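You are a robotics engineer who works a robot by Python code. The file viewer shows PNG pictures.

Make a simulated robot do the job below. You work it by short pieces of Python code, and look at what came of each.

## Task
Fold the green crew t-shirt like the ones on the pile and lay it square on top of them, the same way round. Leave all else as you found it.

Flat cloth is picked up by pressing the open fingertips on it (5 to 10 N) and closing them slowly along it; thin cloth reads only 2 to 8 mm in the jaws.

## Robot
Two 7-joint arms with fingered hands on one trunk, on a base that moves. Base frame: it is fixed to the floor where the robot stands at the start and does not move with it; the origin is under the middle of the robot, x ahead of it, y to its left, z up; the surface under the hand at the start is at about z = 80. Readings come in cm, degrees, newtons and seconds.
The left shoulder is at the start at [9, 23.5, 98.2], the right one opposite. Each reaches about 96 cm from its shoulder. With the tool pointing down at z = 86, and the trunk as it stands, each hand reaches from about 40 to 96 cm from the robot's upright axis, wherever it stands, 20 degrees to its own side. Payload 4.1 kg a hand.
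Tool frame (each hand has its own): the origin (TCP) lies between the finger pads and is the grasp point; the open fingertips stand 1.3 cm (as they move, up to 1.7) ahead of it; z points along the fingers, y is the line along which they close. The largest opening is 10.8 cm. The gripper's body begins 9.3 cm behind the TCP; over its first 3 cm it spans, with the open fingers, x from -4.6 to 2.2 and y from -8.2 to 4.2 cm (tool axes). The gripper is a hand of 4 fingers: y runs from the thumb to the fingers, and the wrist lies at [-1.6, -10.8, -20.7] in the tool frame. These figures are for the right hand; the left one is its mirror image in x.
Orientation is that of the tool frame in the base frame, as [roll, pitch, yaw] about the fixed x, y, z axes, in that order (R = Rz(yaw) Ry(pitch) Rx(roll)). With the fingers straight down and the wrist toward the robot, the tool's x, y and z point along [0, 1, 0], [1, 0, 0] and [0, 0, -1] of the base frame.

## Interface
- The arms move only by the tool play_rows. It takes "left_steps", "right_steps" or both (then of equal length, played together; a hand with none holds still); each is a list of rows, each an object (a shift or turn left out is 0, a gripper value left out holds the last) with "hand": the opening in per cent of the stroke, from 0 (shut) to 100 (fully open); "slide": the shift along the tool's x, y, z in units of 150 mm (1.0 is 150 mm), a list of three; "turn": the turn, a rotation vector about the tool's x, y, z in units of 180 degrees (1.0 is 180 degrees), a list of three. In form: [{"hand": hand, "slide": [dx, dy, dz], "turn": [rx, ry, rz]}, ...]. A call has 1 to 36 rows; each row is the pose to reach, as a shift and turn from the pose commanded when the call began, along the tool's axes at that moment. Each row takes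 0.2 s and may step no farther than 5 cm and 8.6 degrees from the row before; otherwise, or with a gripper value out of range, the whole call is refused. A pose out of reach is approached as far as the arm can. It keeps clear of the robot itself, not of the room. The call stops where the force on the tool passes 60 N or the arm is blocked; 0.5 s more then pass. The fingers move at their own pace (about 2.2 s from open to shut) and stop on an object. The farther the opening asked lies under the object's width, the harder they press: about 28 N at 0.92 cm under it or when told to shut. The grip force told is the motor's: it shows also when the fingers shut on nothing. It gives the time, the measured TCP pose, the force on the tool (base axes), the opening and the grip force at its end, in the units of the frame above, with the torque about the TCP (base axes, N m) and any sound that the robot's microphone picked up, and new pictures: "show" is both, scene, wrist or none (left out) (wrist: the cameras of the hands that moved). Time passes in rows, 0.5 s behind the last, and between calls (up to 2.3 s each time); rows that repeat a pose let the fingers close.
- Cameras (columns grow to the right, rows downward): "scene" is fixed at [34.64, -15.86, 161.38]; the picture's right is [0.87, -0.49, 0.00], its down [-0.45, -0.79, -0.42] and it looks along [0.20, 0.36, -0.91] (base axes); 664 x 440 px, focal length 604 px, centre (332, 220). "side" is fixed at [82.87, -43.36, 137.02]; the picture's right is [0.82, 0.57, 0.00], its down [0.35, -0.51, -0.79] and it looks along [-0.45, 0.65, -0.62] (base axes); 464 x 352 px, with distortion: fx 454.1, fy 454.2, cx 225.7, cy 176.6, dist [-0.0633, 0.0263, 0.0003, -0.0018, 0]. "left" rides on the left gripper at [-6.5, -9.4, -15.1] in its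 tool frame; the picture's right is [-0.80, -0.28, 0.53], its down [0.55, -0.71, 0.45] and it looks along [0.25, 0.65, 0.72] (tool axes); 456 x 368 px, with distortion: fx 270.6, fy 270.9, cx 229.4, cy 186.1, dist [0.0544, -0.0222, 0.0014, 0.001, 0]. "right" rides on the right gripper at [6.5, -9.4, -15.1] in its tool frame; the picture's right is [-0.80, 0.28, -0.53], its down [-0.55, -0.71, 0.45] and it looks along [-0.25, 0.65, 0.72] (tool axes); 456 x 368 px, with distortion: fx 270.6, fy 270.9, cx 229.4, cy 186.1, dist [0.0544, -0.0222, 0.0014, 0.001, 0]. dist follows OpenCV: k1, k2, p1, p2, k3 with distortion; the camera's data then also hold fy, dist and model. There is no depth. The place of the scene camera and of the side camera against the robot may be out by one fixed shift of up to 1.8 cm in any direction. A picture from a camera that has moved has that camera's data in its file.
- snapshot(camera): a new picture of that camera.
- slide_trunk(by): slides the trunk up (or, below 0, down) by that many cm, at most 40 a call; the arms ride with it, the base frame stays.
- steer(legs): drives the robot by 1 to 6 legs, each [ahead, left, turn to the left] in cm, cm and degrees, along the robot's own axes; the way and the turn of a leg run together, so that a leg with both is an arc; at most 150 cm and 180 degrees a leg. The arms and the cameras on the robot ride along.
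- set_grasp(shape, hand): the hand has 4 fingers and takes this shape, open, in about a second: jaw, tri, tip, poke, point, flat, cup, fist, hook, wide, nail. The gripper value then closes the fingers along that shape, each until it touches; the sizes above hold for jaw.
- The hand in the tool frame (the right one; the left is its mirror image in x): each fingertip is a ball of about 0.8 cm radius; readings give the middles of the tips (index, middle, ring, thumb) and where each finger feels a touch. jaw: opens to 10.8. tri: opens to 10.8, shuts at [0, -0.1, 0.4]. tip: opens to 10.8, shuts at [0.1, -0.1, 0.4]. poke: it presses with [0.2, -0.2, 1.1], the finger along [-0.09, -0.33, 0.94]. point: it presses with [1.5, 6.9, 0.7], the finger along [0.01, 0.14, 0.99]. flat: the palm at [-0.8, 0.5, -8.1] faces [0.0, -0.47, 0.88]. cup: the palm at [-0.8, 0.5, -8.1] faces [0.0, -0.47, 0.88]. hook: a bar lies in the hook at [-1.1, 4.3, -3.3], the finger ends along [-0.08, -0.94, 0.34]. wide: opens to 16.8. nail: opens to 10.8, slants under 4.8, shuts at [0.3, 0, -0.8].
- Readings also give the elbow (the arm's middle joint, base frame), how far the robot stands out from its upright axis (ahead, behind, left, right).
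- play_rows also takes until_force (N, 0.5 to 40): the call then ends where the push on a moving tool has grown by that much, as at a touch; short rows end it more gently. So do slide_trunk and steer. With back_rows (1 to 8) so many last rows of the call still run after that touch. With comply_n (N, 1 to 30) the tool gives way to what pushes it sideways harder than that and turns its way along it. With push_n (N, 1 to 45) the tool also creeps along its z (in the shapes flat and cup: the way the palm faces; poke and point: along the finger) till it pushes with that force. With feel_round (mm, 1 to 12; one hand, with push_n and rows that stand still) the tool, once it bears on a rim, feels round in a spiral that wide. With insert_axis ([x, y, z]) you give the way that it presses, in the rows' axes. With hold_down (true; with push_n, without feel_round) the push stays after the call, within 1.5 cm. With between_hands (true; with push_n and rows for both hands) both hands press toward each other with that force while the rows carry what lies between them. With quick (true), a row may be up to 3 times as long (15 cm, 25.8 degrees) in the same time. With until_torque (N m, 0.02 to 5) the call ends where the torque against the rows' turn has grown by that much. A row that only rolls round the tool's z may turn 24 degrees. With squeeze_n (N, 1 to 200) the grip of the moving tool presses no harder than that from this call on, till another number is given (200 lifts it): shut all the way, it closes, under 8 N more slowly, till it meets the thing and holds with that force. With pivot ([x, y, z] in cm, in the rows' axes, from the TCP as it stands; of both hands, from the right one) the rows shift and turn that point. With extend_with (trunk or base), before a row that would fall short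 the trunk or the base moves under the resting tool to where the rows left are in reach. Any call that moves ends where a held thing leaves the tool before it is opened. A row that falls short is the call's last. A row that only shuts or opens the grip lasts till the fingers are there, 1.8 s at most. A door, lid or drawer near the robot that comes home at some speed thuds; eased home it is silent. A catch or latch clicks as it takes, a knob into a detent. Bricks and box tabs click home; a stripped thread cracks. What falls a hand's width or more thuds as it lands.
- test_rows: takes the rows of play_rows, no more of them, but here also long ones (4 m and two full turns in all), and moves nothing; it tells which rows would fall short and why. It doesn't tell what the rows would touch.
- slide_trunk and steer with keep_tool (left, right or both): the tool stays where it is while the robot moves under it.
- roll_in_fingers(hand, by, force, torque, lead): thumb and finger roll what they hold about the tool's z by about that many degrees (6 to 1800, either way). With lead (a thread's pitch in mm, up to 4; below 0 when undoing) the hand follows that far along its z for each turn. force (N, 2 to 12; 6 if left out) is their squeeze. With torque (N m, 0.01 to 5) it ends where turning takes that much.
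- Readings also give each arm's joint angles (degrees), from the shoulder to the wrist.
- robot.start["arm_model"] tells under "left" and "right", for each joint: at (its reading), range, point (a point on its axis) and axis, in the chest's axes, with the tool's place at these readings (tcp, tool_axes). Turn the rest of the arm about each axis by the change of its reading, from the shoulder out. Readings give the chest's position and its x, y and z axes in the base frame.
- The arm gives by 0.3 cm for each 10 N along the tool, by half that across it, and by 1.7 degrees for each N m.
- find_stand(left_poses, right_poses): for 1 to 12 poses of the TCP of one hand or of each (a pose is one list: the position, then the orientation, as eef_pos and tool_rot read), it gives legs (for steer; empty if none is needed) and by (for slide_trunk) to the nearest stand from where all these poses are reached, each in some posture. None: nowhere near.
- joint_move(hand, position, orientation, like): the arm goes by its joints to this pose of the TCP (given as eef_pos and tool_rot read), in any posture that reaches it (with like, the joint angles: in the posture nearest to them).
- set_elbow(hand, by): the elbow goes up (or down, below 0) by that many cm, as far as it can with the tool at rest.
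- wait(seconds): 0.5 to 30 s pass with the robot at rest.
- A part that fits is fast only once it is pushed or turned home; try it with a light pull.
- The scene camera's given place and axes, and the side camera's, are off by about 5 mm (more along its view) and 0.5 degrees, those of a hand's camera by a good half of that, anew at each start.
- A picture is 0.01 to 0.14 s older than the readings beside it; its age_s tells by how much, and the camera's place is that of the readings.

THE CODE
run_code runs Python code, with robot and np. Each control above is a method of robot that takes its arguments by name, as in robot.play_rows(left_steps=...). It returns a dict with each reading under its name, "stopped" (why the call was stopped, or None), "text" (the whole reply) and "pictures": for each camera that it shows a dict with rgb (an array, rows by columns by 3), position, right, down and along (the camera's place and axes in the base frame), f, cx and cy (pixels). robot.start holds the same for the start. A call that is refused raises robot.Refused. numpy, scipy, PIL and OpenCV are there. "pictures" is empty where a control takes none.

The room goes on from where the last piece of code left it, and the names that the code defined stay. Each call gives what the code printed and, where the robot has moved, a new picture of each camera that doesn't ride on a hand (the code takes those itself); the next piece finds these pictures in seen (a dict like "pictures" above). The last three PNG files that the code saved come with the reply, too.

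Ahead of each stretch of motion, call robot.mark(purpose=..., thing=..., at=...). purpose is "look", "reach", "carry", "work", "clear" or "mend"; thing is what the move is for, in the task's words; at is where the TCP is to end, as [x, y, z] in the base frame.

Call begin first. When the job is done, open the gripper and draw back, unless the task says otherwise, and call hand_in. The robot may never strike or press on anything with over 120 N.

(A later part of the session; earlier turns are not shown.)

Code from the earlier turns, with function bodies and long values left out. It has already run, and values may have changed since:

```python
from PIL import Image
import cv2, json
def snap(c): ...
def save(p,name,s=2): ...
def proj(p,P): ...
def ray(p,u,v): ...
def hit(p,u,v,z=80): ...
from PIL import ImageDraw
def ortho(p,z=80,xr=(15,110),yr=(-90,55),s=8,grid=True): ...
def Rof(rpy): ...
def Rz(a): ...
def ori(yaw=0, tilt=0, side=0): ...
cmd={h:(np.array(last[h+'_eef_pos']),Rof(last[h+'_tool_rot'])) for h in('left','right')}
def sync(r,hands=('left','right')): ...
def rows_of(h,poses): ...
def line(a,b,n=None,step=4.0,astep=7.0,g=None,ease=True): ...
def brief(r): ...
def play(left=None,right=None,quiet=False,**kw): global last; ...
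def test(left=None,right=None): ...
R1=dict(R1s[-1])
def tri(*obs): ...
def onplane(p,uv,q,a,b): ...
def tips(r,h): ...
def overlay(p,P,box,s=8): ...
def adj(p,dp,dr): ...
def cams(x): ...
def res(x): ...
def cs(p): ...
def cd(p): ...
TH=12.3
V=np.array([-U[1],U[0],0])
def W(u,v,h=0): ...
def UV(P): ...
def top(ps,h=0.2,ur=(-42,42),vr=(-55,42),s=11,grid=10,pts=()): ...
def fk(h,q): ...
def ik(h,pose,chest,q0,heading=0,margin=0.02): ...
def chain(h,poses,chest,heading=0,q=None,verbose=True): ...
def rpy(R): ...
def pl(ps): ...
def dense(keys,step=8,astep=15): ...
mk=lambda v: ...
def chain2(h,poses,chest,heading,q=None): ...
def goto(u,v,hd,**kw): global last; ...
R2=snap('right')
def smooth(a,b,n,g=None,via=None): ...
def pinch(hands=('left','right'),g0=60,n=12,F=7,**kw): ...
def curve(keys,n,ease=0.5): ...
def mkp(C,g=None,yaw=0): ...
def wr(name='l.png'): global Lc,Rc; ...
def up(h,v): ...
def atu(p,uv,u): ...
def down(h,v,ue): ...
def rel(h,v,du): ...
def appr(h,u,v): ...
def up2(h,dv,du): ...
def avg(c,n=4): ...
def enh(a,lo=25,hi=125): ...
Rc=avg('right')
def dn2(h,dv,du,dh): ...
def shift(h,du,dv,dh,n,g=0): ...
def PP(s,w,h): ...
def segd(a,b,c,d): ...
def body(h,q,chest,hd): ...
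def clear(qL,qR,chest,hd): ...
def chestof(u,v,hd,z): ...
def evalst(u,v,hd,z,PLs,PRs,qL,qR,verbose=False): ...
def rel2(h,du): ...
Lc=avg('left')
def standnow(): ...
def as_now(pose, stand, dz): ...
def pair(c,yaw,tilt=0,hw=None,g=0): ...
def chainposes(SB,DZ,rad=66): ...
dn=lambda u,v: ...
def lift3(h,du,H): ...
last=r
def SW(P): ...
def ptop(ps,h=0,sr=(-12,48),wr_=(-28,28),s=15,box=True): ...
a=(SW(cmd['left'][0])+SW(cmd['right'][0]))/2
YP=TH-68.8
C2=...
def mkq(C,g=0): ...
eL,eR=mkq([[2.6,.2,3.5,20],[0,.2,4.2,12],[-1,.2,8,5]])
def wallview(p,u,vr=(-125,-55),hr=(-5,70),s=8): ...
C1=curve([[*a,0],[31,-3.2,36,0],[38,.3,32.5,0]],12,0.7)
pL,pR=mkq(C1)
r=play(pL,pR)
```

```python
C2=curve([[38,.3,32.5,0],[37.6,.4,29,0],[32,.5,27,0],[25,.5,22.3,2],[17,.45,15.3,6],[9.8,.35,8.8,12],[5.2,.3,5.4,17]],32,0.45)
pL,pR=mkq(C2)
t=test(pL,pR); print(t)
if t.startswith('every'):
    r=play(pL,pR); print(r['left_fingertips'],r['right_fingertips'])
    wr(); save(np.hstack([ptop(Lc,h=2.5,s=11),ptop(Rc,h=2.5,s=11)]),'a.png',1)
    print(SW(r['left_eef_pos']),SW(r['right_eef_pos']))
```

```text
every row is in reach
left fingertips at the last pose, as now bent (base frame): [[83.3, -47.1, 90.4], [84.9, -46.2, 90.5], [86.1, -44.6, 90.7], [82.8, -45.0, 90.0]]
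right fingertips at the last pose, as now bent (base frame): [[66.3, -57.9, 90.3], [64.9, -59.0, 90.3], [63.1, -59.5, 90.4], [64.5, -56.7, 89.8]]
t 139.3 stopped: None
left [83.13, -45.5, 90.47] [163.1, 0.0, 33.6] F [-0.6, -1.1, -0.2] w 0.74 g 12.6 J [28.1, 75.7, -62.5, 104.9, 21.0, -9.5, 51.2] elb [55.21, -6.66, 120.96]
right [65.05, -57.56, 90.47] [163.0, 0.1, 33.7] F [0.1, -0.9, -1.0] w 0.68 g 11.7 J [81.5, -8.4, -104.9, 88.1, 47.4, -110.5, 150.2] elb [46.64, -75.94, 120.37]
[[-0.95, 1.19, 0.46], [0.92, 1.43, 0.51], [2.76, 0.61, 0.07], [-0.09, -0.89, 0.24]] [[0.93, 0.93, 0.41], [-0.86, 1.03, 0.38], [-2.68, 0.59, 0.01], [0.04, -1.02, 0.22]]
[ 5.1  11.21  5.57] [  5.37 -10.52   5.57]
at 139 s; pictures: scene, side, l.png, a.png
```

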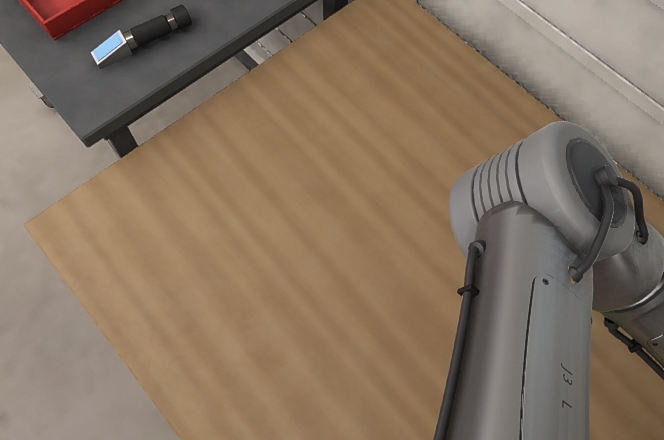

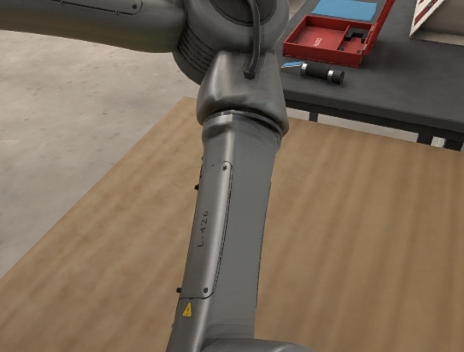

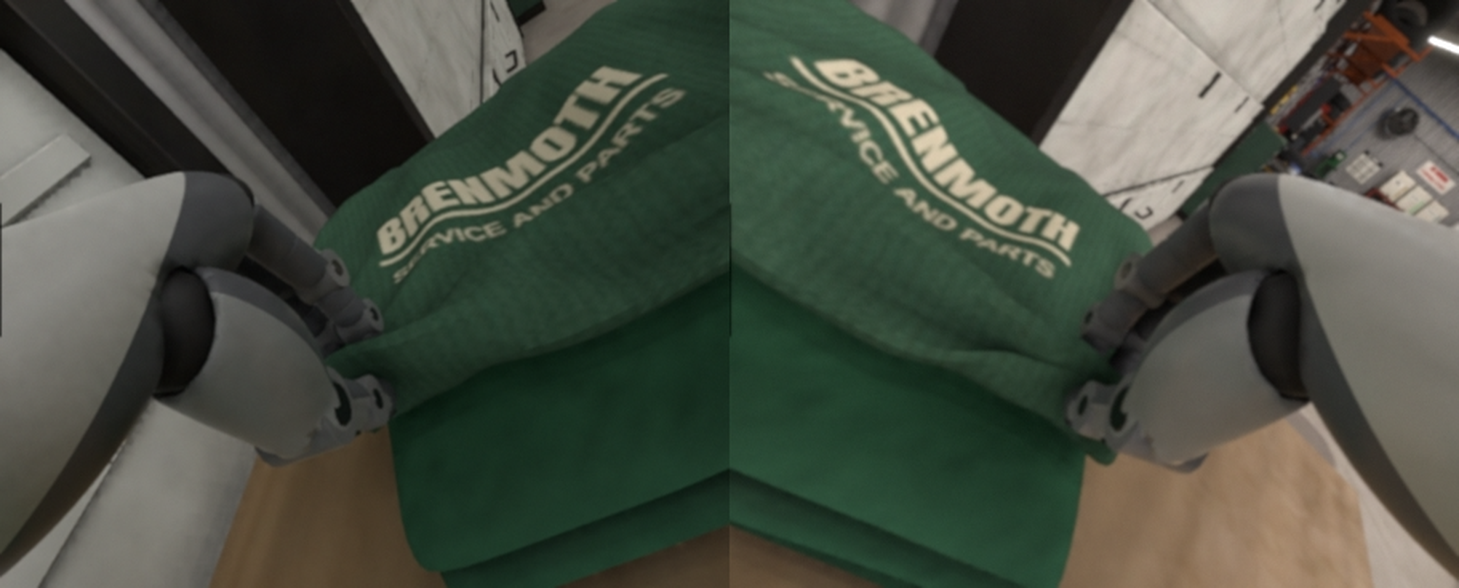

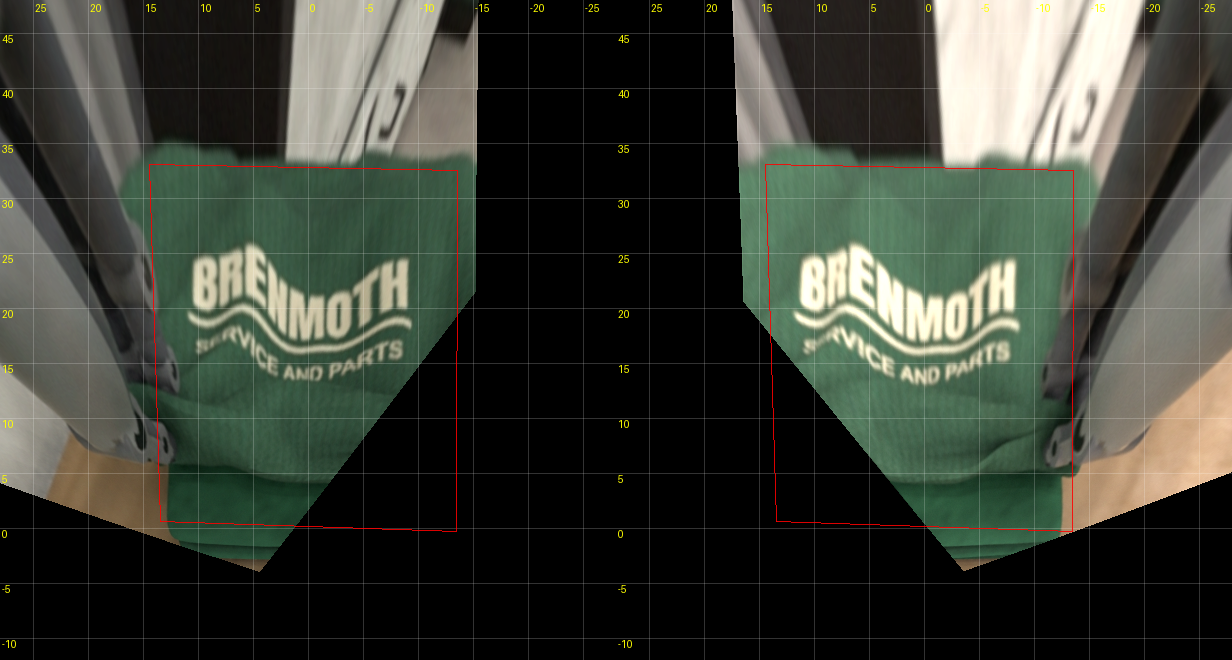

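```python
def T2(a,b): return SW(tri((Lc,a[0]/1.6-.2,a[1]/1.6-.2),(Rc,(b[0]-729.6)/1.6-.2,b[1]/1.6-.2)))
print('bar B end',T2((381,260),(795,58)),'bar H end',T2((666,76),(1069,264)))
print('H top',T2((641,72),(1079,226)),'B top',T2((381,225),(829,59)))
print('pile fold edge',[SW(onplane(Lc,(a[0]/1.6,a[1]/1.6),Rc,(0,468/1.6),((1000-730)/1.6,572/1.6))) for a in((450,571),(720,473))])
save(np.clip(Lc['rgb']*1.9,0,255).astype('u1'),'l.png',2.4); save(np.clip(Rc['rgb']*1.6,0,255).astype('u1'),'r.png',2.4)
```

```text
bar B end [16.64 10.06  4.11] bar H end [16.31 -8.22  3.59]
H top [16.2  -7.1   5.47] B top [16.96  8.65  5.54]
pile fold edge [array([-12.44,   0.63,  26.77]), array([  4.97,   0.8 , -12.91])]
at 139 s; pictures: l.png, r.png
```

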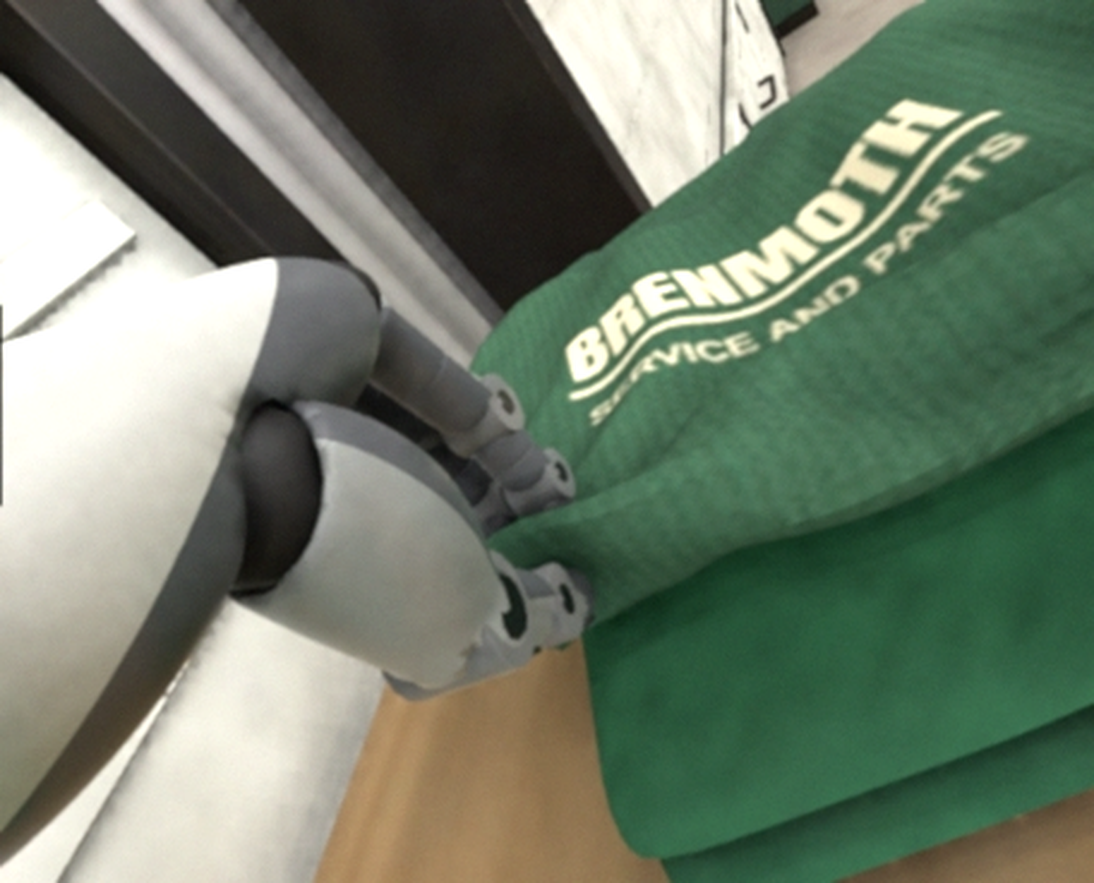

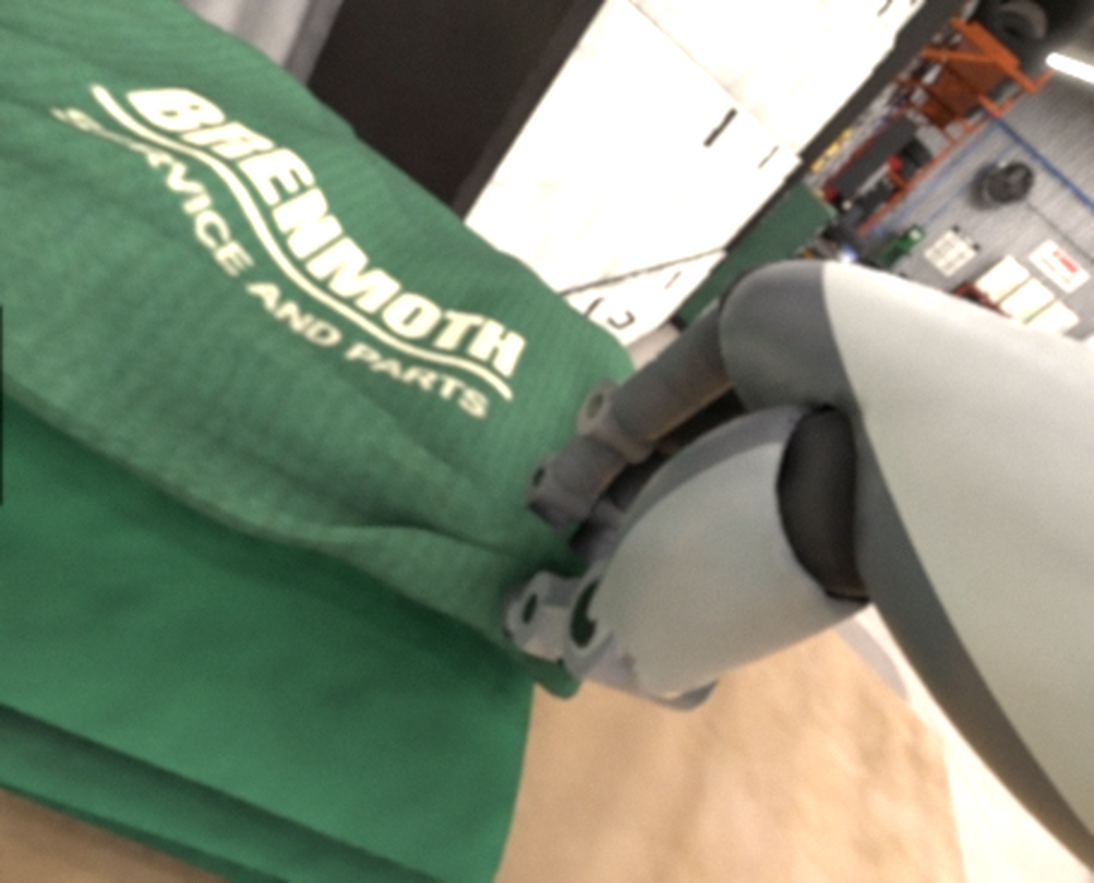

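```python
C3=curve([[5.2,.3,5.4,17],[3.2,.25,4.4,17],[1.6,.2,3.5,17]],8,0.6)
pL,pR=mkq(C3)
t=test(pL,pR); print(t)
if t.startswith('every'):
    r=play(pL,pR); print(r['left_fingertips'],r['right_fingertips'])
    wr(); save(np.hstack([ptop(Lc,h=2.5,s=11),ptop(Rc,h=2.5,s=11)]),'a.png',1)
    print(SW(r['left_eef_pos']),SW(r['right_eef_pos']))
```

```text
every row is in reach
left fingertips at the last pose, as now bent (base frame): [[81.2, -44.1, 88.5], [82.9, -43.2, 88.5], [83.9, -41.5, 88.7], [80.8, -42.0, 88.1]]
right fingertips at the last pose, as now bent (base frame): [[64.3, -55.0, 88.4], [62.7, -56.1, 88.4], [61.0, -56.6, 88.5], [62.5, -53.8, 87.9]]
t 143.9 stopped: None
left [81.17, -42.62, 88.65] [163.0, 0.0, 33.6] F [-0.2, -0.7, 0.8] w 0.68 g 12.7 J [19.6, 76.1, -56.8, 105.4, 17.5, -7.3, 50.8] elb [52.83, -4.96, 120.03]
right [62.86, -54.58, 88.62] [163.0, 0.0, 33.6] F [1.4, -1.2, 2.7] w 0.7 g 11.6 J [76.6, -12.6, -104.6, 84.9, 43.9, -113.8, 150.1] elb [45.01, -73.33, 116.79]
[[-0.86, 1.06, 0.45], [0.92, 1.43, 0.51], [2.76, 0.61, 0.07], [-0.09, -0.89, 0.24]] [[1.0, 1.0, 0.38], [-0.99, 1.02, 0.38], [-2.68, 0.59, 0.01], [0.08, -1.16, 0.27]]
[ 1.62 11.13  3.75] [  1.68 -10.74   3.72]
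at 144 s; pictures: scene, side, l.png, a.png
```

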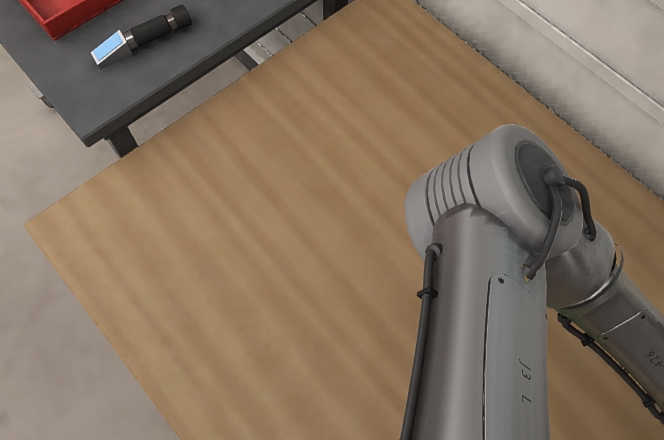

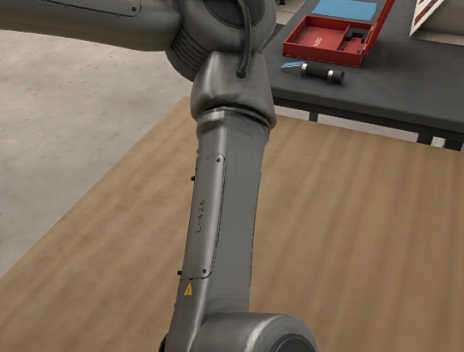

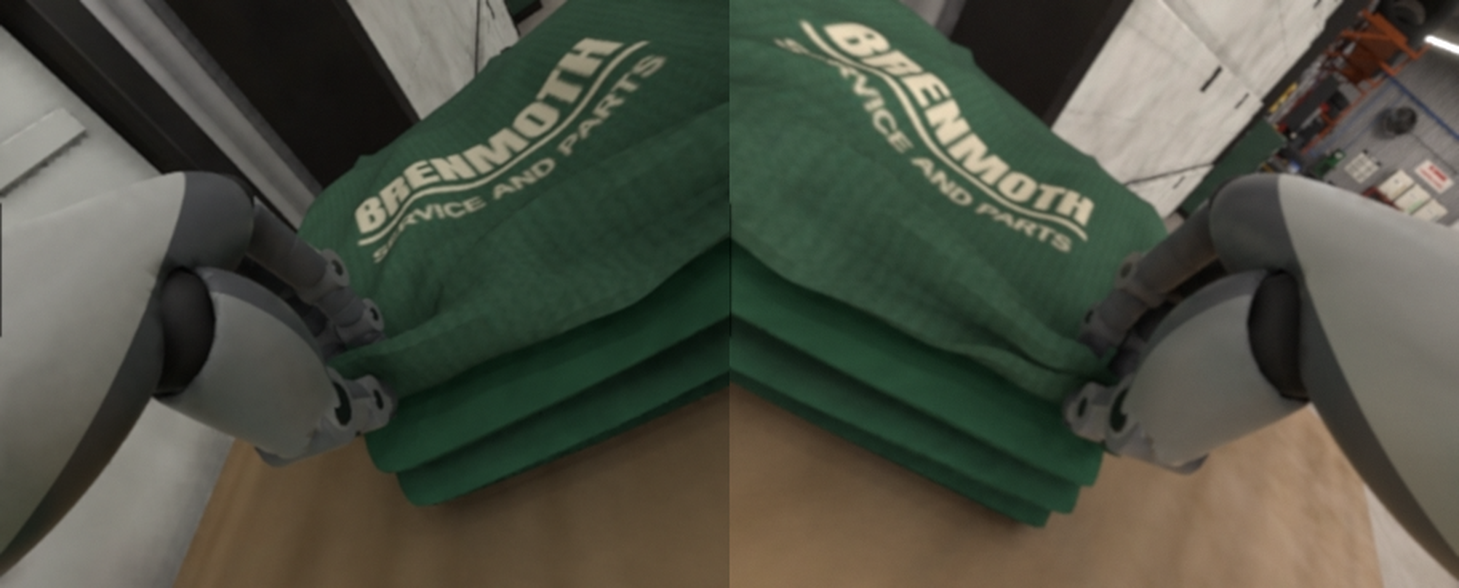

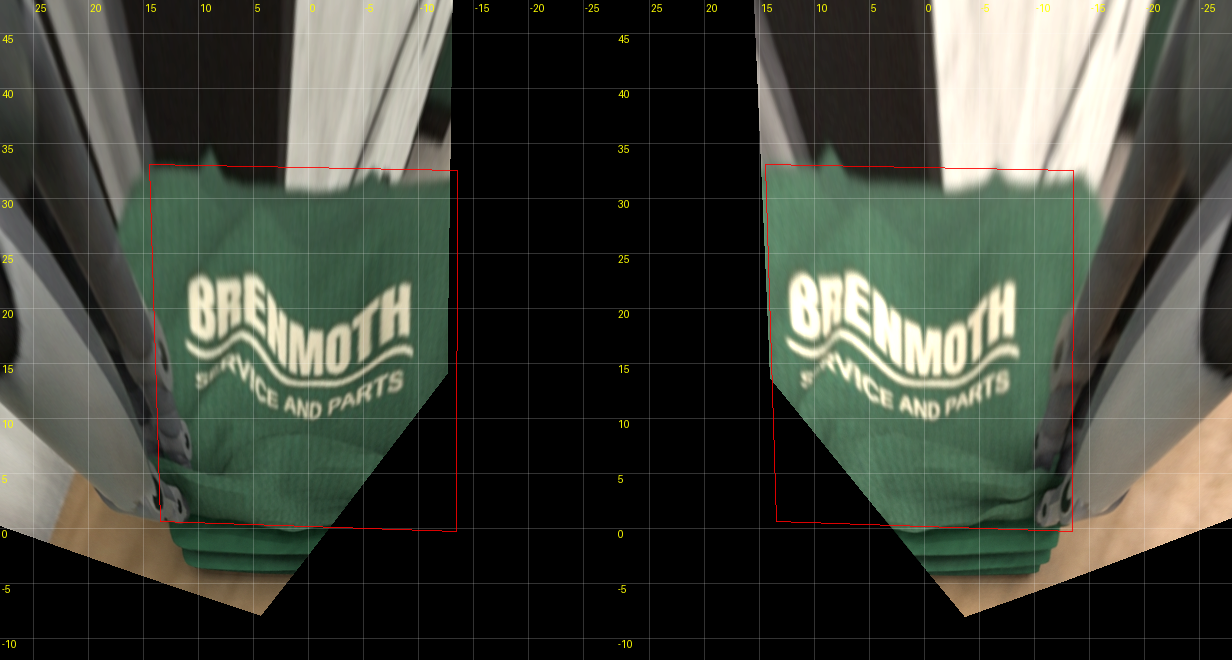

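```python
K=[(1.4,3.6,17,11.05,12),(0.9,3.8,15,11.05,24),(0.3,4.1,13,11.05,34),(-.5,4.6,10,11.05,42),(-1.3,5.5,7,11.05,47),(-1.9,7,4,11.1,50),(-2.2,9.3,2,11.4,54)]
P=[pair(PP(s,.2,h),YP,t,hw,g) for s,h,t,hw,g in K]; pL=[p[0] for p in P]; pR=[p[1] for p in P]
eL,eR=pair(PP(3,.2,27),YP,0,15.5)
pL+=smooth(pL[-1],eL[:2],8,70,via=PP(-2,13,19)); pR+=smooth(pR[-1],eR[:2],8,70,via=PP(-2,-12.6,19))
t=test(pL,pR); print(t)
if t.startswith('every'):
    robot.mark(purpose='clear',thing='folded green t-shirt on the pile',at=[float(a) for a in pL[-1][0]])
    r=play(pL,pR)
    Lc=avg('left');Rc=avg('right')
    save(np.hstack([ptop(Lc,h=3,s=11),ptop(Rc,h=3,s=11)]),'a.png',1)
    save(np.clip(Lc['rgb']*1.9,0,255).astype('u1'),'l.png',2.4); save(np.clip(Rc['rgb']*1.6,0,255).astype('u1'),'r.png',2.4)
```

```text
every row is in reach
left fingertips at the last pose, as now bent (base frame): [[85.6, -42.7, 111.6], [87.3, -41.9, 111.5], [88.4, -40.2, 112.0], [85.2, -40.7, 111.8]]
right fingertips at the last pose, as now bent (base frame): [[61.3, -58.7, 111.6], [59.6, -59.6, 111.6], [58.0, -60.2, 111.9], [59.4, -57.3, 111.7]]
t 147.8 stopped: None
left [85.58, -41.34, 112.29] [179.9, -0.1, 33.7] F [-0.1, -0.3, 0.3] w 7.81 g 0.1 J [90.1, 93.3, -97.8, 113.7, 96.1, -35.7, 7.2] elb [56.22, -8.62, 142.1]
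right [59.74, -58.31, 111.86] [179.9, -0.1, 33.6] F [-0.6, -0.7, 0.1] w 7.77 g 0.1 J [113.0, 12.5, -89.1, 115.8, 84.5, -97.8, 154.9] elb [45.71, -81.95, 144.83]
at 148 s; pictures: scene, side, a.png, l.png, r.png
```

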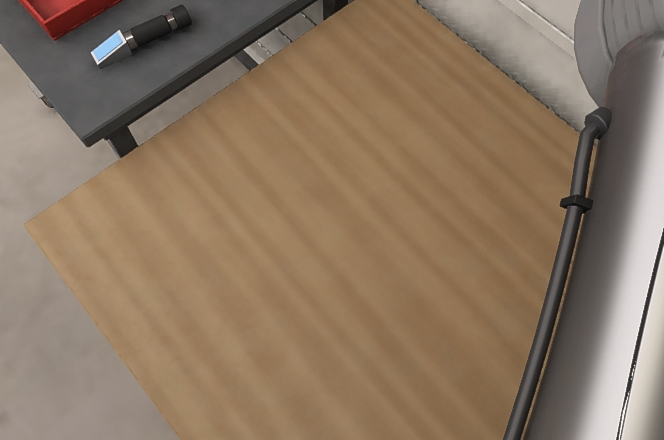

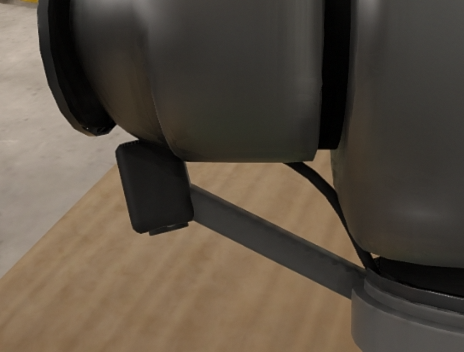

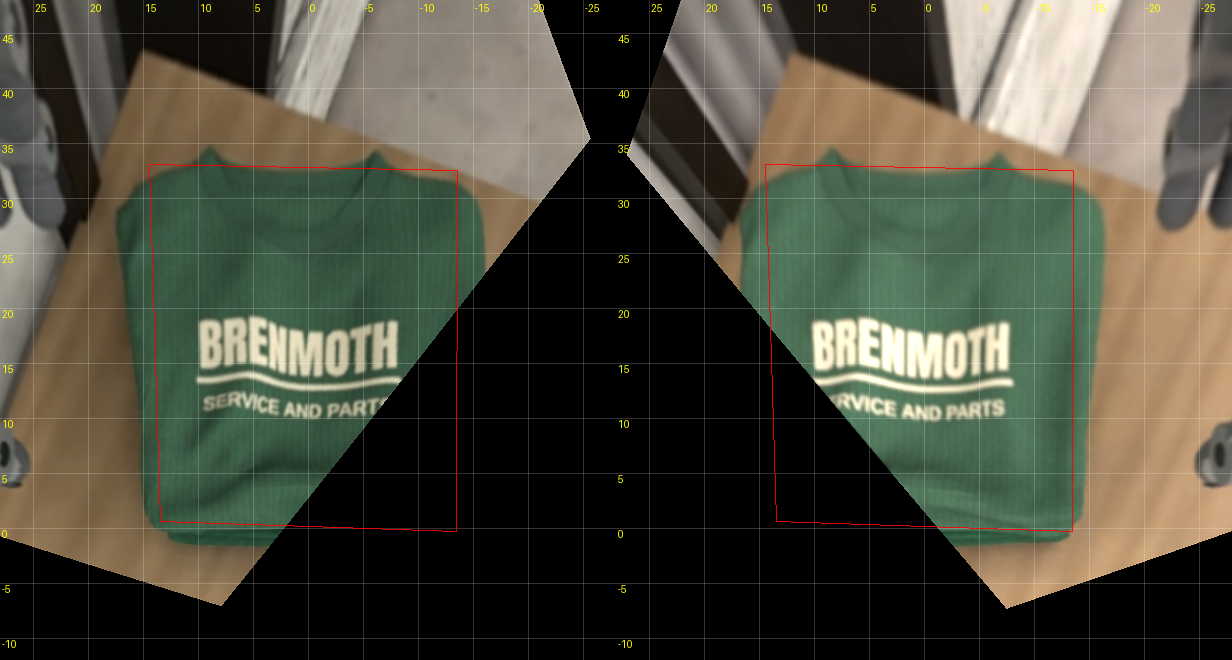

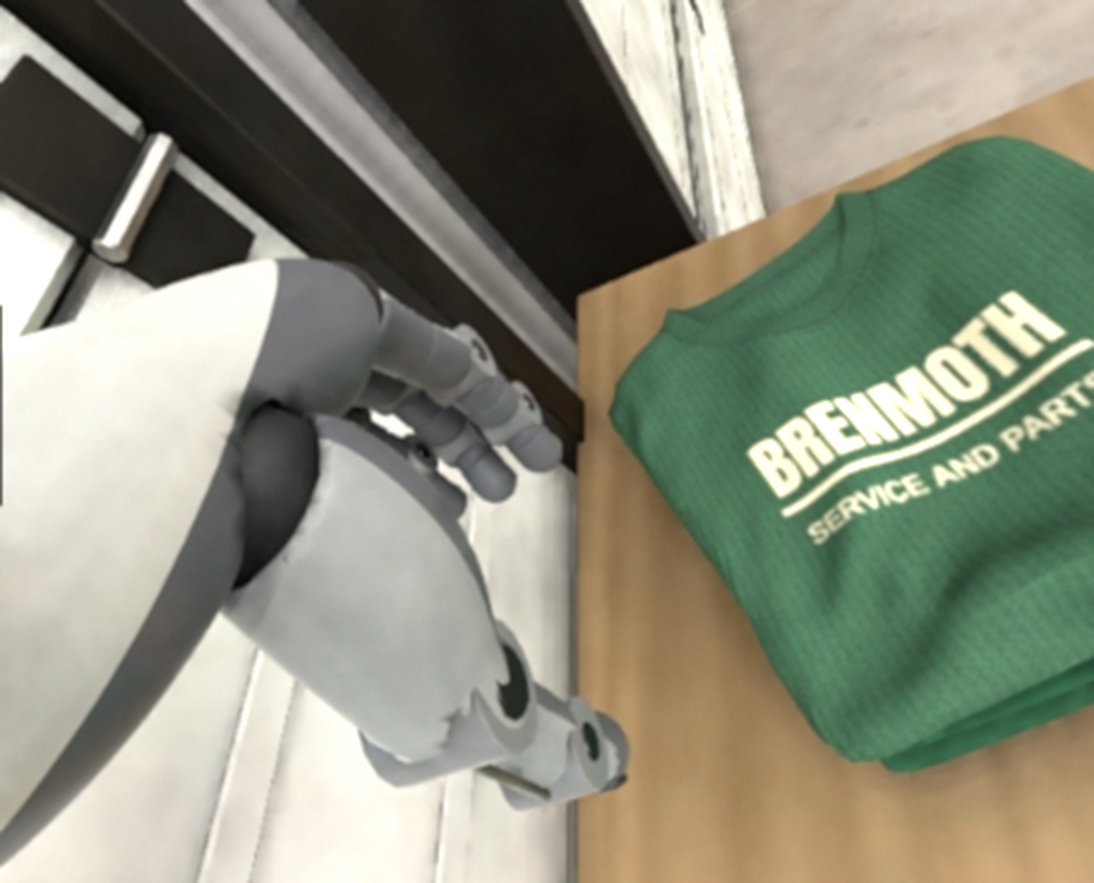

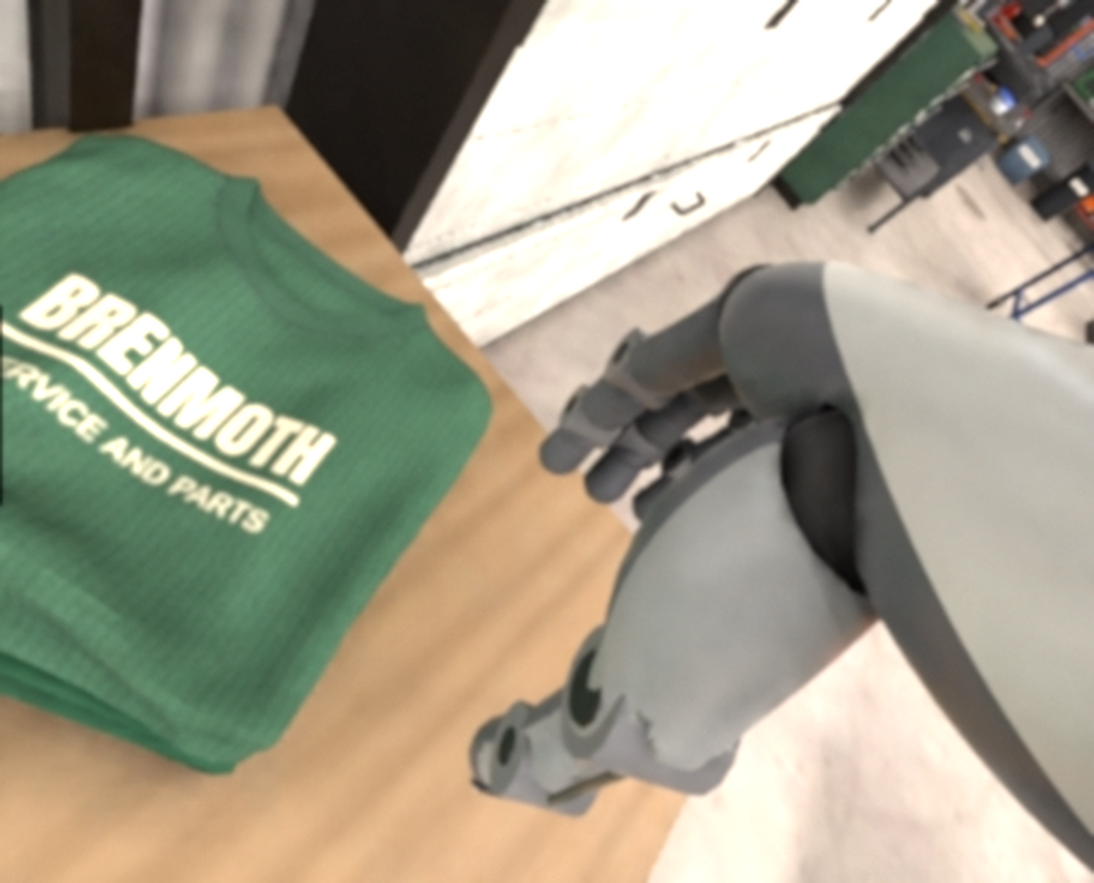

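```python
Lf,Rf=Lc,Rc
g1=80; S0_=22.3
def hp(s,w,h,g=g1,tilt=0,side=0): return (PP(s,w,h),ori(YP,tilt,side),g)
aL=smooth(cmd['left'],hp(S0_,20.2,1.3)[:2],13,g1,via=PP(S0_-1,21,20)); aR=smooth(cmd['right'],hp(S0_,-19.3,1.3)[:2],13,g1,via=PP(S0_-1,-20.5,20))
bL=[hp(S0_,w,1.3) for w in np.linspace(20.2,14.6,9)[1:]]; bR=[hp(S0_,w,1.3) for w in np.linspace(-19.3,-13.7,9)[1:]]
print(test(aL+bL,aR+bR))
c=np.array(last['chest position']); hd=last['robot x, y, heading'][2]; q=np.array(last['left_joint angles'])
print('now',[np.round(UV(p),1) for p in body('left',q,c,hd)[1:]])
for p in aL[2::2]:
    q,e,m,el=ik('left',p,c,q,hd,0.01); print(np.round(q),[np.round(UV(x),1) for x in body('left',q,c,hd)[2:]])
print('door',UV(tri((Lf,252/2.4,236/2.4),(R2,0,0))) if False else '')
save(wallview(Lf,39.5,vr=(-100,-45),hr=(-5,55),s=12),'a.png',1)
```

```text
every row is in reach
left fingertips at the last pose, as now bent (base frame): [[97.1, -62.4, 85.8], [98.7, -61.4, 85.9], [100.3, -60.4, 86.3], [93.3, -54.0, 86.0]]
right fingertips at the last pose, as now bent (base frame): [[75.0, -76.7, 85.8], [73.5, -77.8, 85.9], [72.1, -78.7, 86.2], [68.8, -69.8, 86.0]]
now [array([ -1.9, -15.6,  61.8]), array([ 10.3, -45. ,  52.7]), array([ 16.5, -43.3,  53.3]), array([ 19.2, -54.1,  32.6])]
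[ 84.  82. -94. 102.  97. -35.   5.] [array([ 14.7, -50.3,  49.1]), array([ 20.9, -48.4,  49.4]), array([ 23.4, -59. ,  28.7])]
[ 79.  74. -90.  91.  98. -35.   2.] [array([ 17.7, -54.6,  45.8]), array([ 23.8, -52.4,  45.9]), array([ 26.2, -63.1,  25.2])]
[ 74.  65. -87.  80.  98. -34.  -3.] [array([ 20.2, -58.4,  41.4]), array([ 26.2, -55.8,  41.2]), array([ 28.6, -66.5,  20.5])]
[ 69.  57. -83.  69.  99. -34.  -9.] [array([ 21.9, -61.2,  36.4]), array([ 27.6, -58.1,  35.8]), array([ 30. , -68.8,  15.1])]
[ 65.  50. -78.  59.  99. -34. -15.] [array([ 22.8, -62.9,  31.7]), array([ 28.2, -59.4,  30.6]), array([ 30.6, -70. ,   9.9])]
[ 61.  44. -74.  51.  99. -35. -21.] [array([ 23.2, -63.7,  28.1]), array([ 28.2, -59.8,  26.7]), array([ 30.6, -70.5,   6. ])]
door
at 148 s; pictures: scene, side, a.png
```

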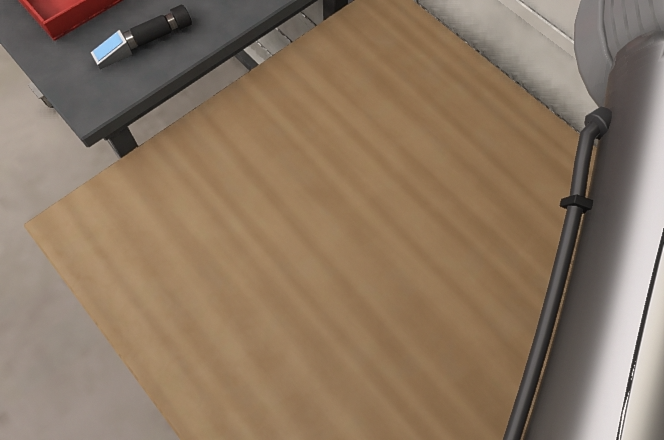

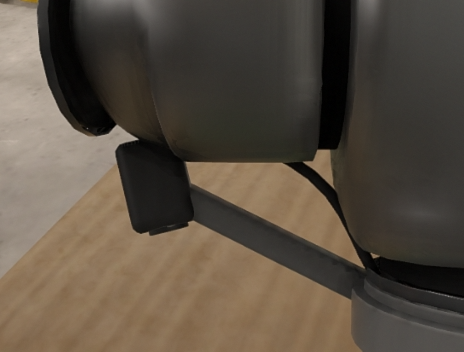

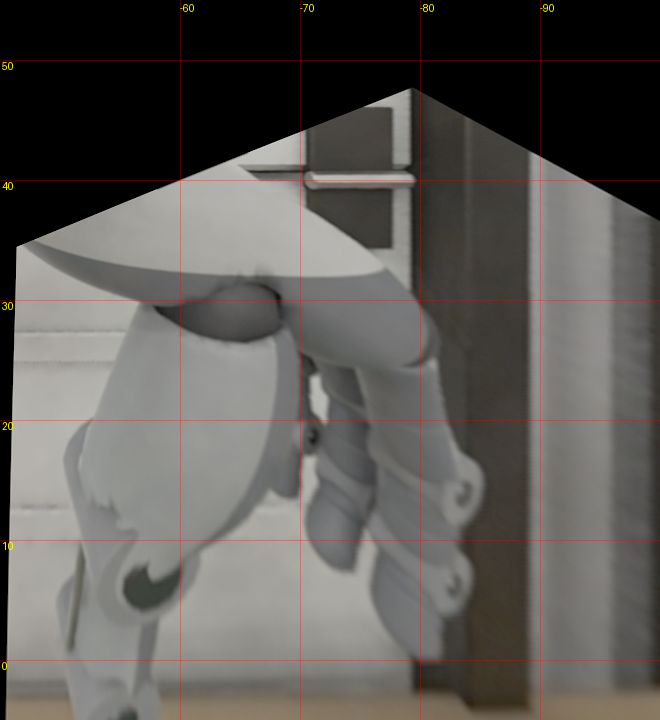

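```python
robot.mark(purpose='work',thing='folded green t-shirt: square its sides with the pile',at=[float(a) for a in bL[-1][0]])
aL=smooth(cmd['left'],hp(S0_,20.2,1.4)[:2],14,g1,via=PP(S0_-1,21,20)); aR=smooth(cmd['right'],hp(S0_,-19.3,1.4)[:2],14,g1,via=PP(S0_-1,-20.5,20))
r=play(aL,aR); print(SW(r['left_eef_pos']),SW(r['right_eef_pos']))
wr('a.png')
if not r['stopped']:
    r=play(bL,bR,until_force=5); print(SW(r['left_eef_pos']),SW(r['right_eef_pos']))
    wr('b.png')
```

```text
t 151.7 stopped: None
left [100.1, -55.2, 86.53] [179.8, -0.1, 33.7] F [0.5, 0.3, 0.2] w 8.93 g 0.0 J [67.3, 46.5, -87.2, 53.6, 109.4, -28.9, -21.1] elb [67.66, -30.9, 122.95]
right [67.1, -76.43, 86.3] [179.9, -0.1, 33.6] F [-0.3, -0.3, 0.0] w 8.97 g 0.0 J [86.6, 17.8, -115.3, 98.9, 51.0, -77.7, 146.3] elb [44.54, -91.84, 127.07]
[22.48 20.16  1.63] [ 22.31 -19.08   1.4 ]
t 154.2 stopped: stopped in row 7 (right hand): the force on the tool changed by as much as was asked; the commanded pose now lies on the row's line, as far along as the tool got
left [97.04, -57.14, 86.44] [179.8, -0.1, 33.8] F [2.5, 0.4, 1.6] w 8.29 g 8.8 J [70.8, 49.6, -98.2, 66.3, 99.6, -20.0, -2.5] elb [67.9, -29.94, 124.58]
right [70.23, -74.51, 86.24] [179.9, -0.1, 33.2] F [-1.3, -2.4, 0.1] w 7.38 g 8.8 J [86.2, 13.5, -113.2, 91.1, 53.6, -77.2, 142.3] elb [45.53, -89.23, 126.32]
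[22.44 16.54  1.54] [ 22.4  -15.41   1.34]
at 154 s; pictures: scene, side, a.png, b.png
```

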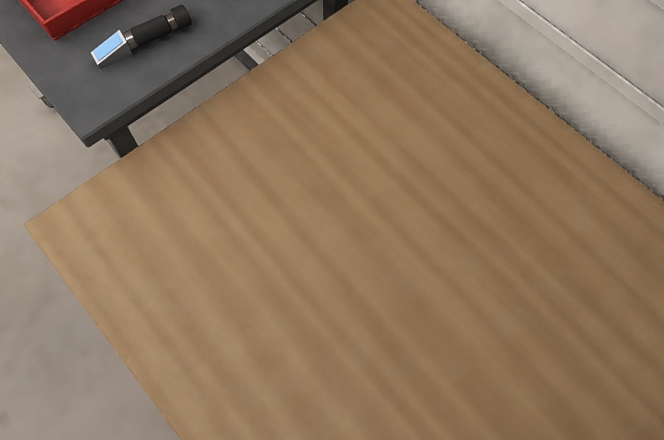

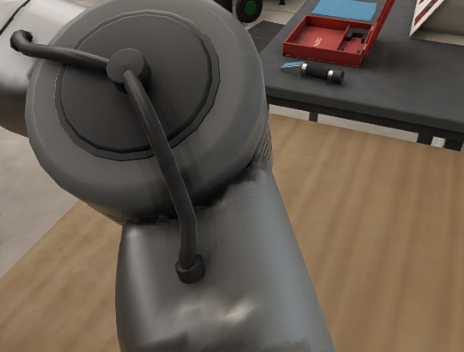

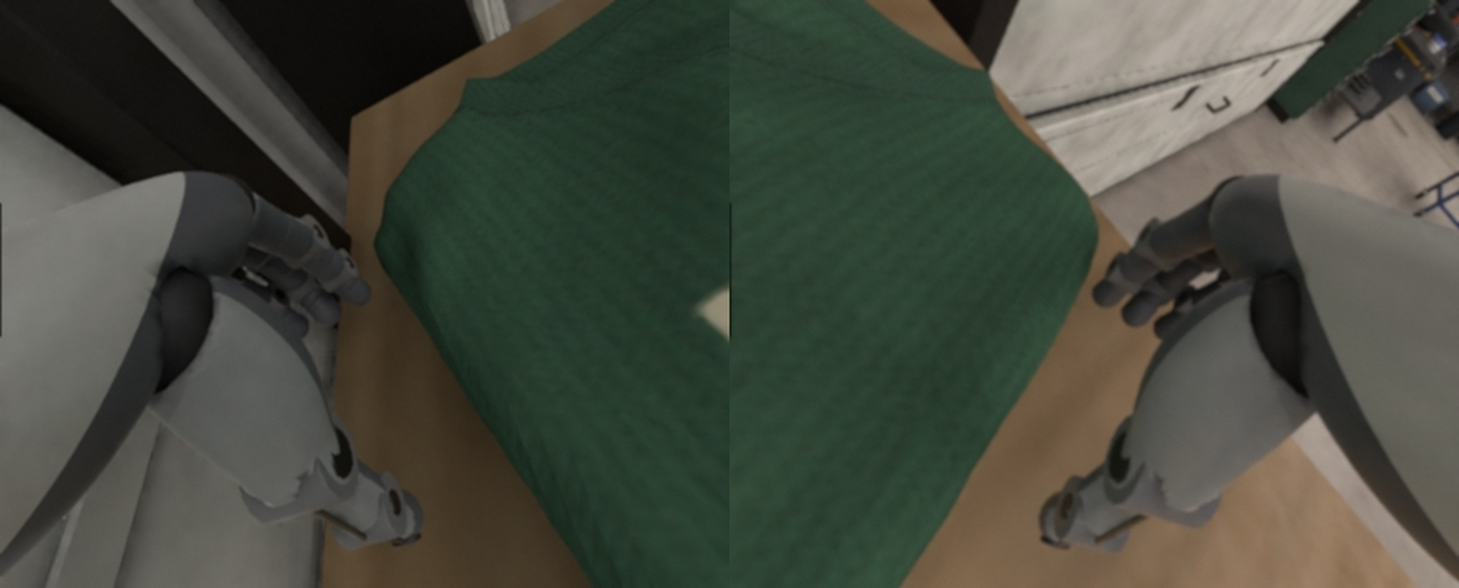

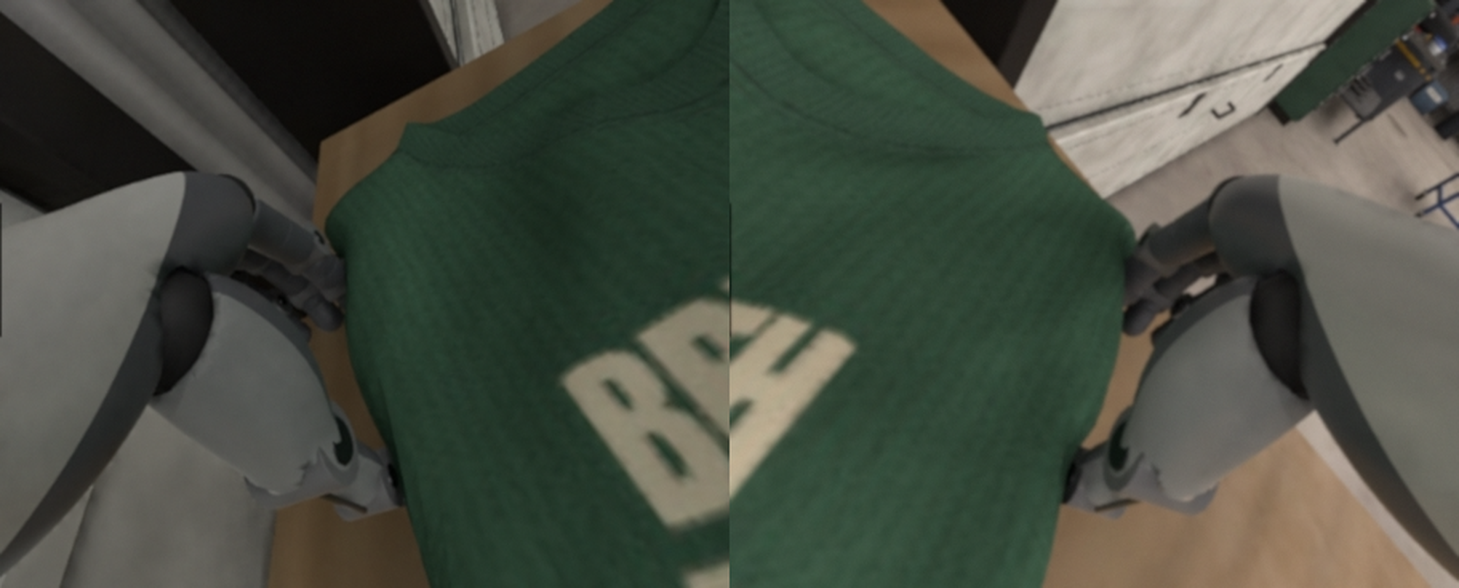

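```python
kL=[(16.8,1.9),(16.8,2.4),(16.3,2.7),(15.6,2.7),(15.0,2.6),(14.4,2.6)]
pL=[hp(S0_,w,h) for w,h in kL]; pR=[hp(S0_,-w+1.0,h) for w,h in kL]
r=play(pL,pR,until_force=5); print(SW(r['left_eef_pos']),SW(r['right_eef_pos']))
wr('b.png')
```

```text
t 157.1 stopped: None
left [95.19, -58.17, 87.6] [179.8, 0.0, 33.1] F [0.7, 1.0, 1.7] w 8.73 g 0.0 J [73.5, 51.3, -103.1, 72.9, 91.6, -17.0, 8.9] elb [67.85, -29.22, 126.95]
right [71.8, -73.35, 87.53] [179.9, 0.0, 34.0] F [-1.5, -0.5, 2.3] w 4.28 g 0.8 J [87.0, 11.8, -111.4, 88.1, 55.4, -77.3, 139.2] elb [45.93, -88.04, 126.83]
[22.3  14.42  2.7 ] [ 22.29 -13.46   2.63]
at 157 s; pictures: scene, side, b.png
```

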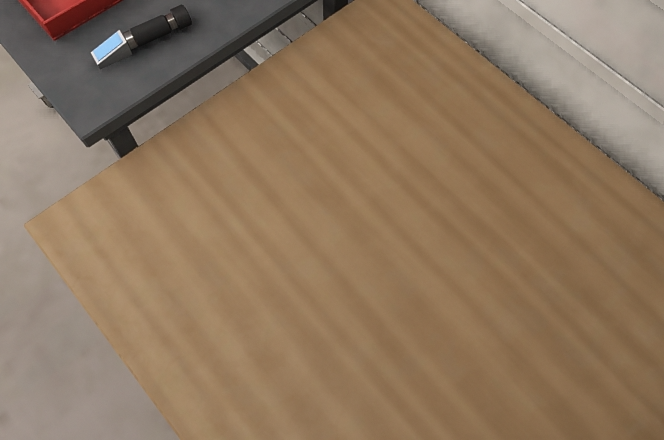

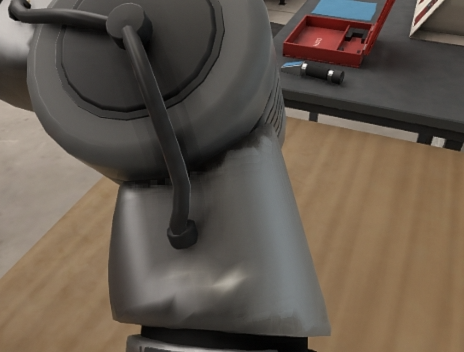

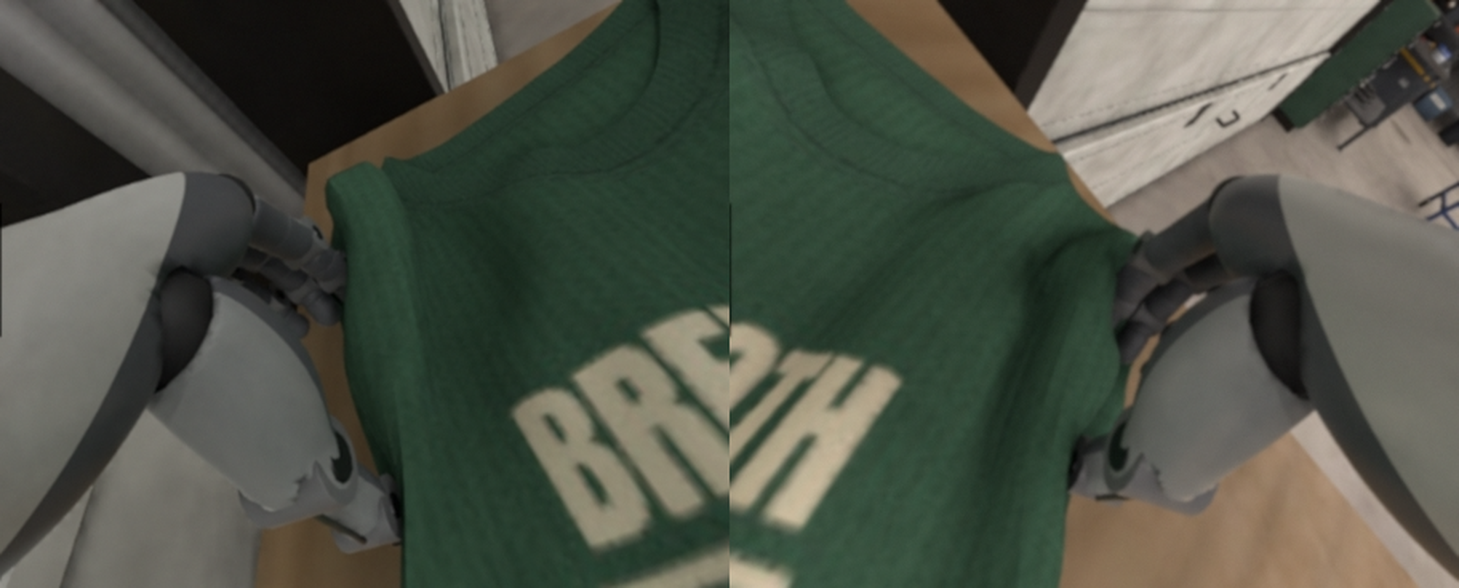

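```python
print(last['left_fingertips'],last['right_fingertips']); print([k for k in last.keys() if 'touch' in k or 'feel' in k])
kL=[(14.4,2.65,88),(14.5,2.7,92),(14.7,2.75,92),(15.5,2.8,92),(16.6,2.8,92),(17.8,2.9,92),(19.0,3.2,92),(19.8,4.2,92),(20,6.5,92)]
pL=[hp(S0_,w,h,g) for w,h,g in kL]; pR=[hp(S0_,-w+1.0,h,g) for w,h,g in kL]
eL,eR=pair(PP(5,.2,27),YP,0,15.5)
pL+=smooth(pL[-1],eL[:2],10,92,via=PP(20,19.5,20)); pR+=smooth(pR[-1],eR[:2],10,92,via=PP(20,-18.5,20))
t=test(pL,pR); print(t)
if t.startswith('every'):
    robot.mark(purpose='clear',thing='folded green t-shirt on the pile',at=[float(a) for a in pL[-1][0]])
    r=play(pL,pR)
    Lc=avg('left');Rc=avg('right')
    save(np.hstack([ptop(Lc,h=3,s=11),ptop(Rc,h=3,s=11)]),'a.png',1)
    save(np.clip(Lc['rgb']*1.9,0,255).astype('u1'),'l.png',2.4); save(np.clip(Rc['rgb']*1.6,0,255).astype('u1'),'r.png',2.4)
```

```text
[[-0.82, 5.15, 0.52], [1.0, 5.06, 0.46], [2.68, 5.1, -0.07], [0.64, -5.12, 0.28]] [[0.78, 2.9, 0.35], [-1.0, 2.81, 0.43], [-2.71, 2.34, 0.01], [-0.3, -3.08, 0.3]]
[]
every row is in reach
left fingertips at the last pose, as now bent (base frame): [[88.8, -47.8, 111.3], [90.3, -46.8, 111.4], [91.7, -45.8, 111.8], [84.3, -38.5, 111.5]]
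right fingertips at the last pose, as now bent (base frame): [[63.3, -61.9, 111.5], [61.7, -62.8, 111.5], [60.1, -63.4, 111.9], [59.1, -57.5, 111.7]]
t 161.9 stopped: None
left [86.59, -42.87, 111.98] [-179.5, -0.1, 33.6] F [-0.4, 0.5, -1.2] w 10.04 g 0.0 J [90.6, 90.1, -98.3, 111.3, 95.7, -36.0, 8.5] elb [57.85, -9.89, 142.05]
right [60.91, -59.97, 112.03] [180.0, 0.1, 33.5] F [-0.5, -0.2, 0.5] w 9.92 g 0.1 J [111.4, 14.3, -89.4, 115.3, 82.9, -98.1, 152.5] elb [45.43, -83.58, 144.13]
at 162 s; pictures: scene, side, a.png, l.png, r.png
```

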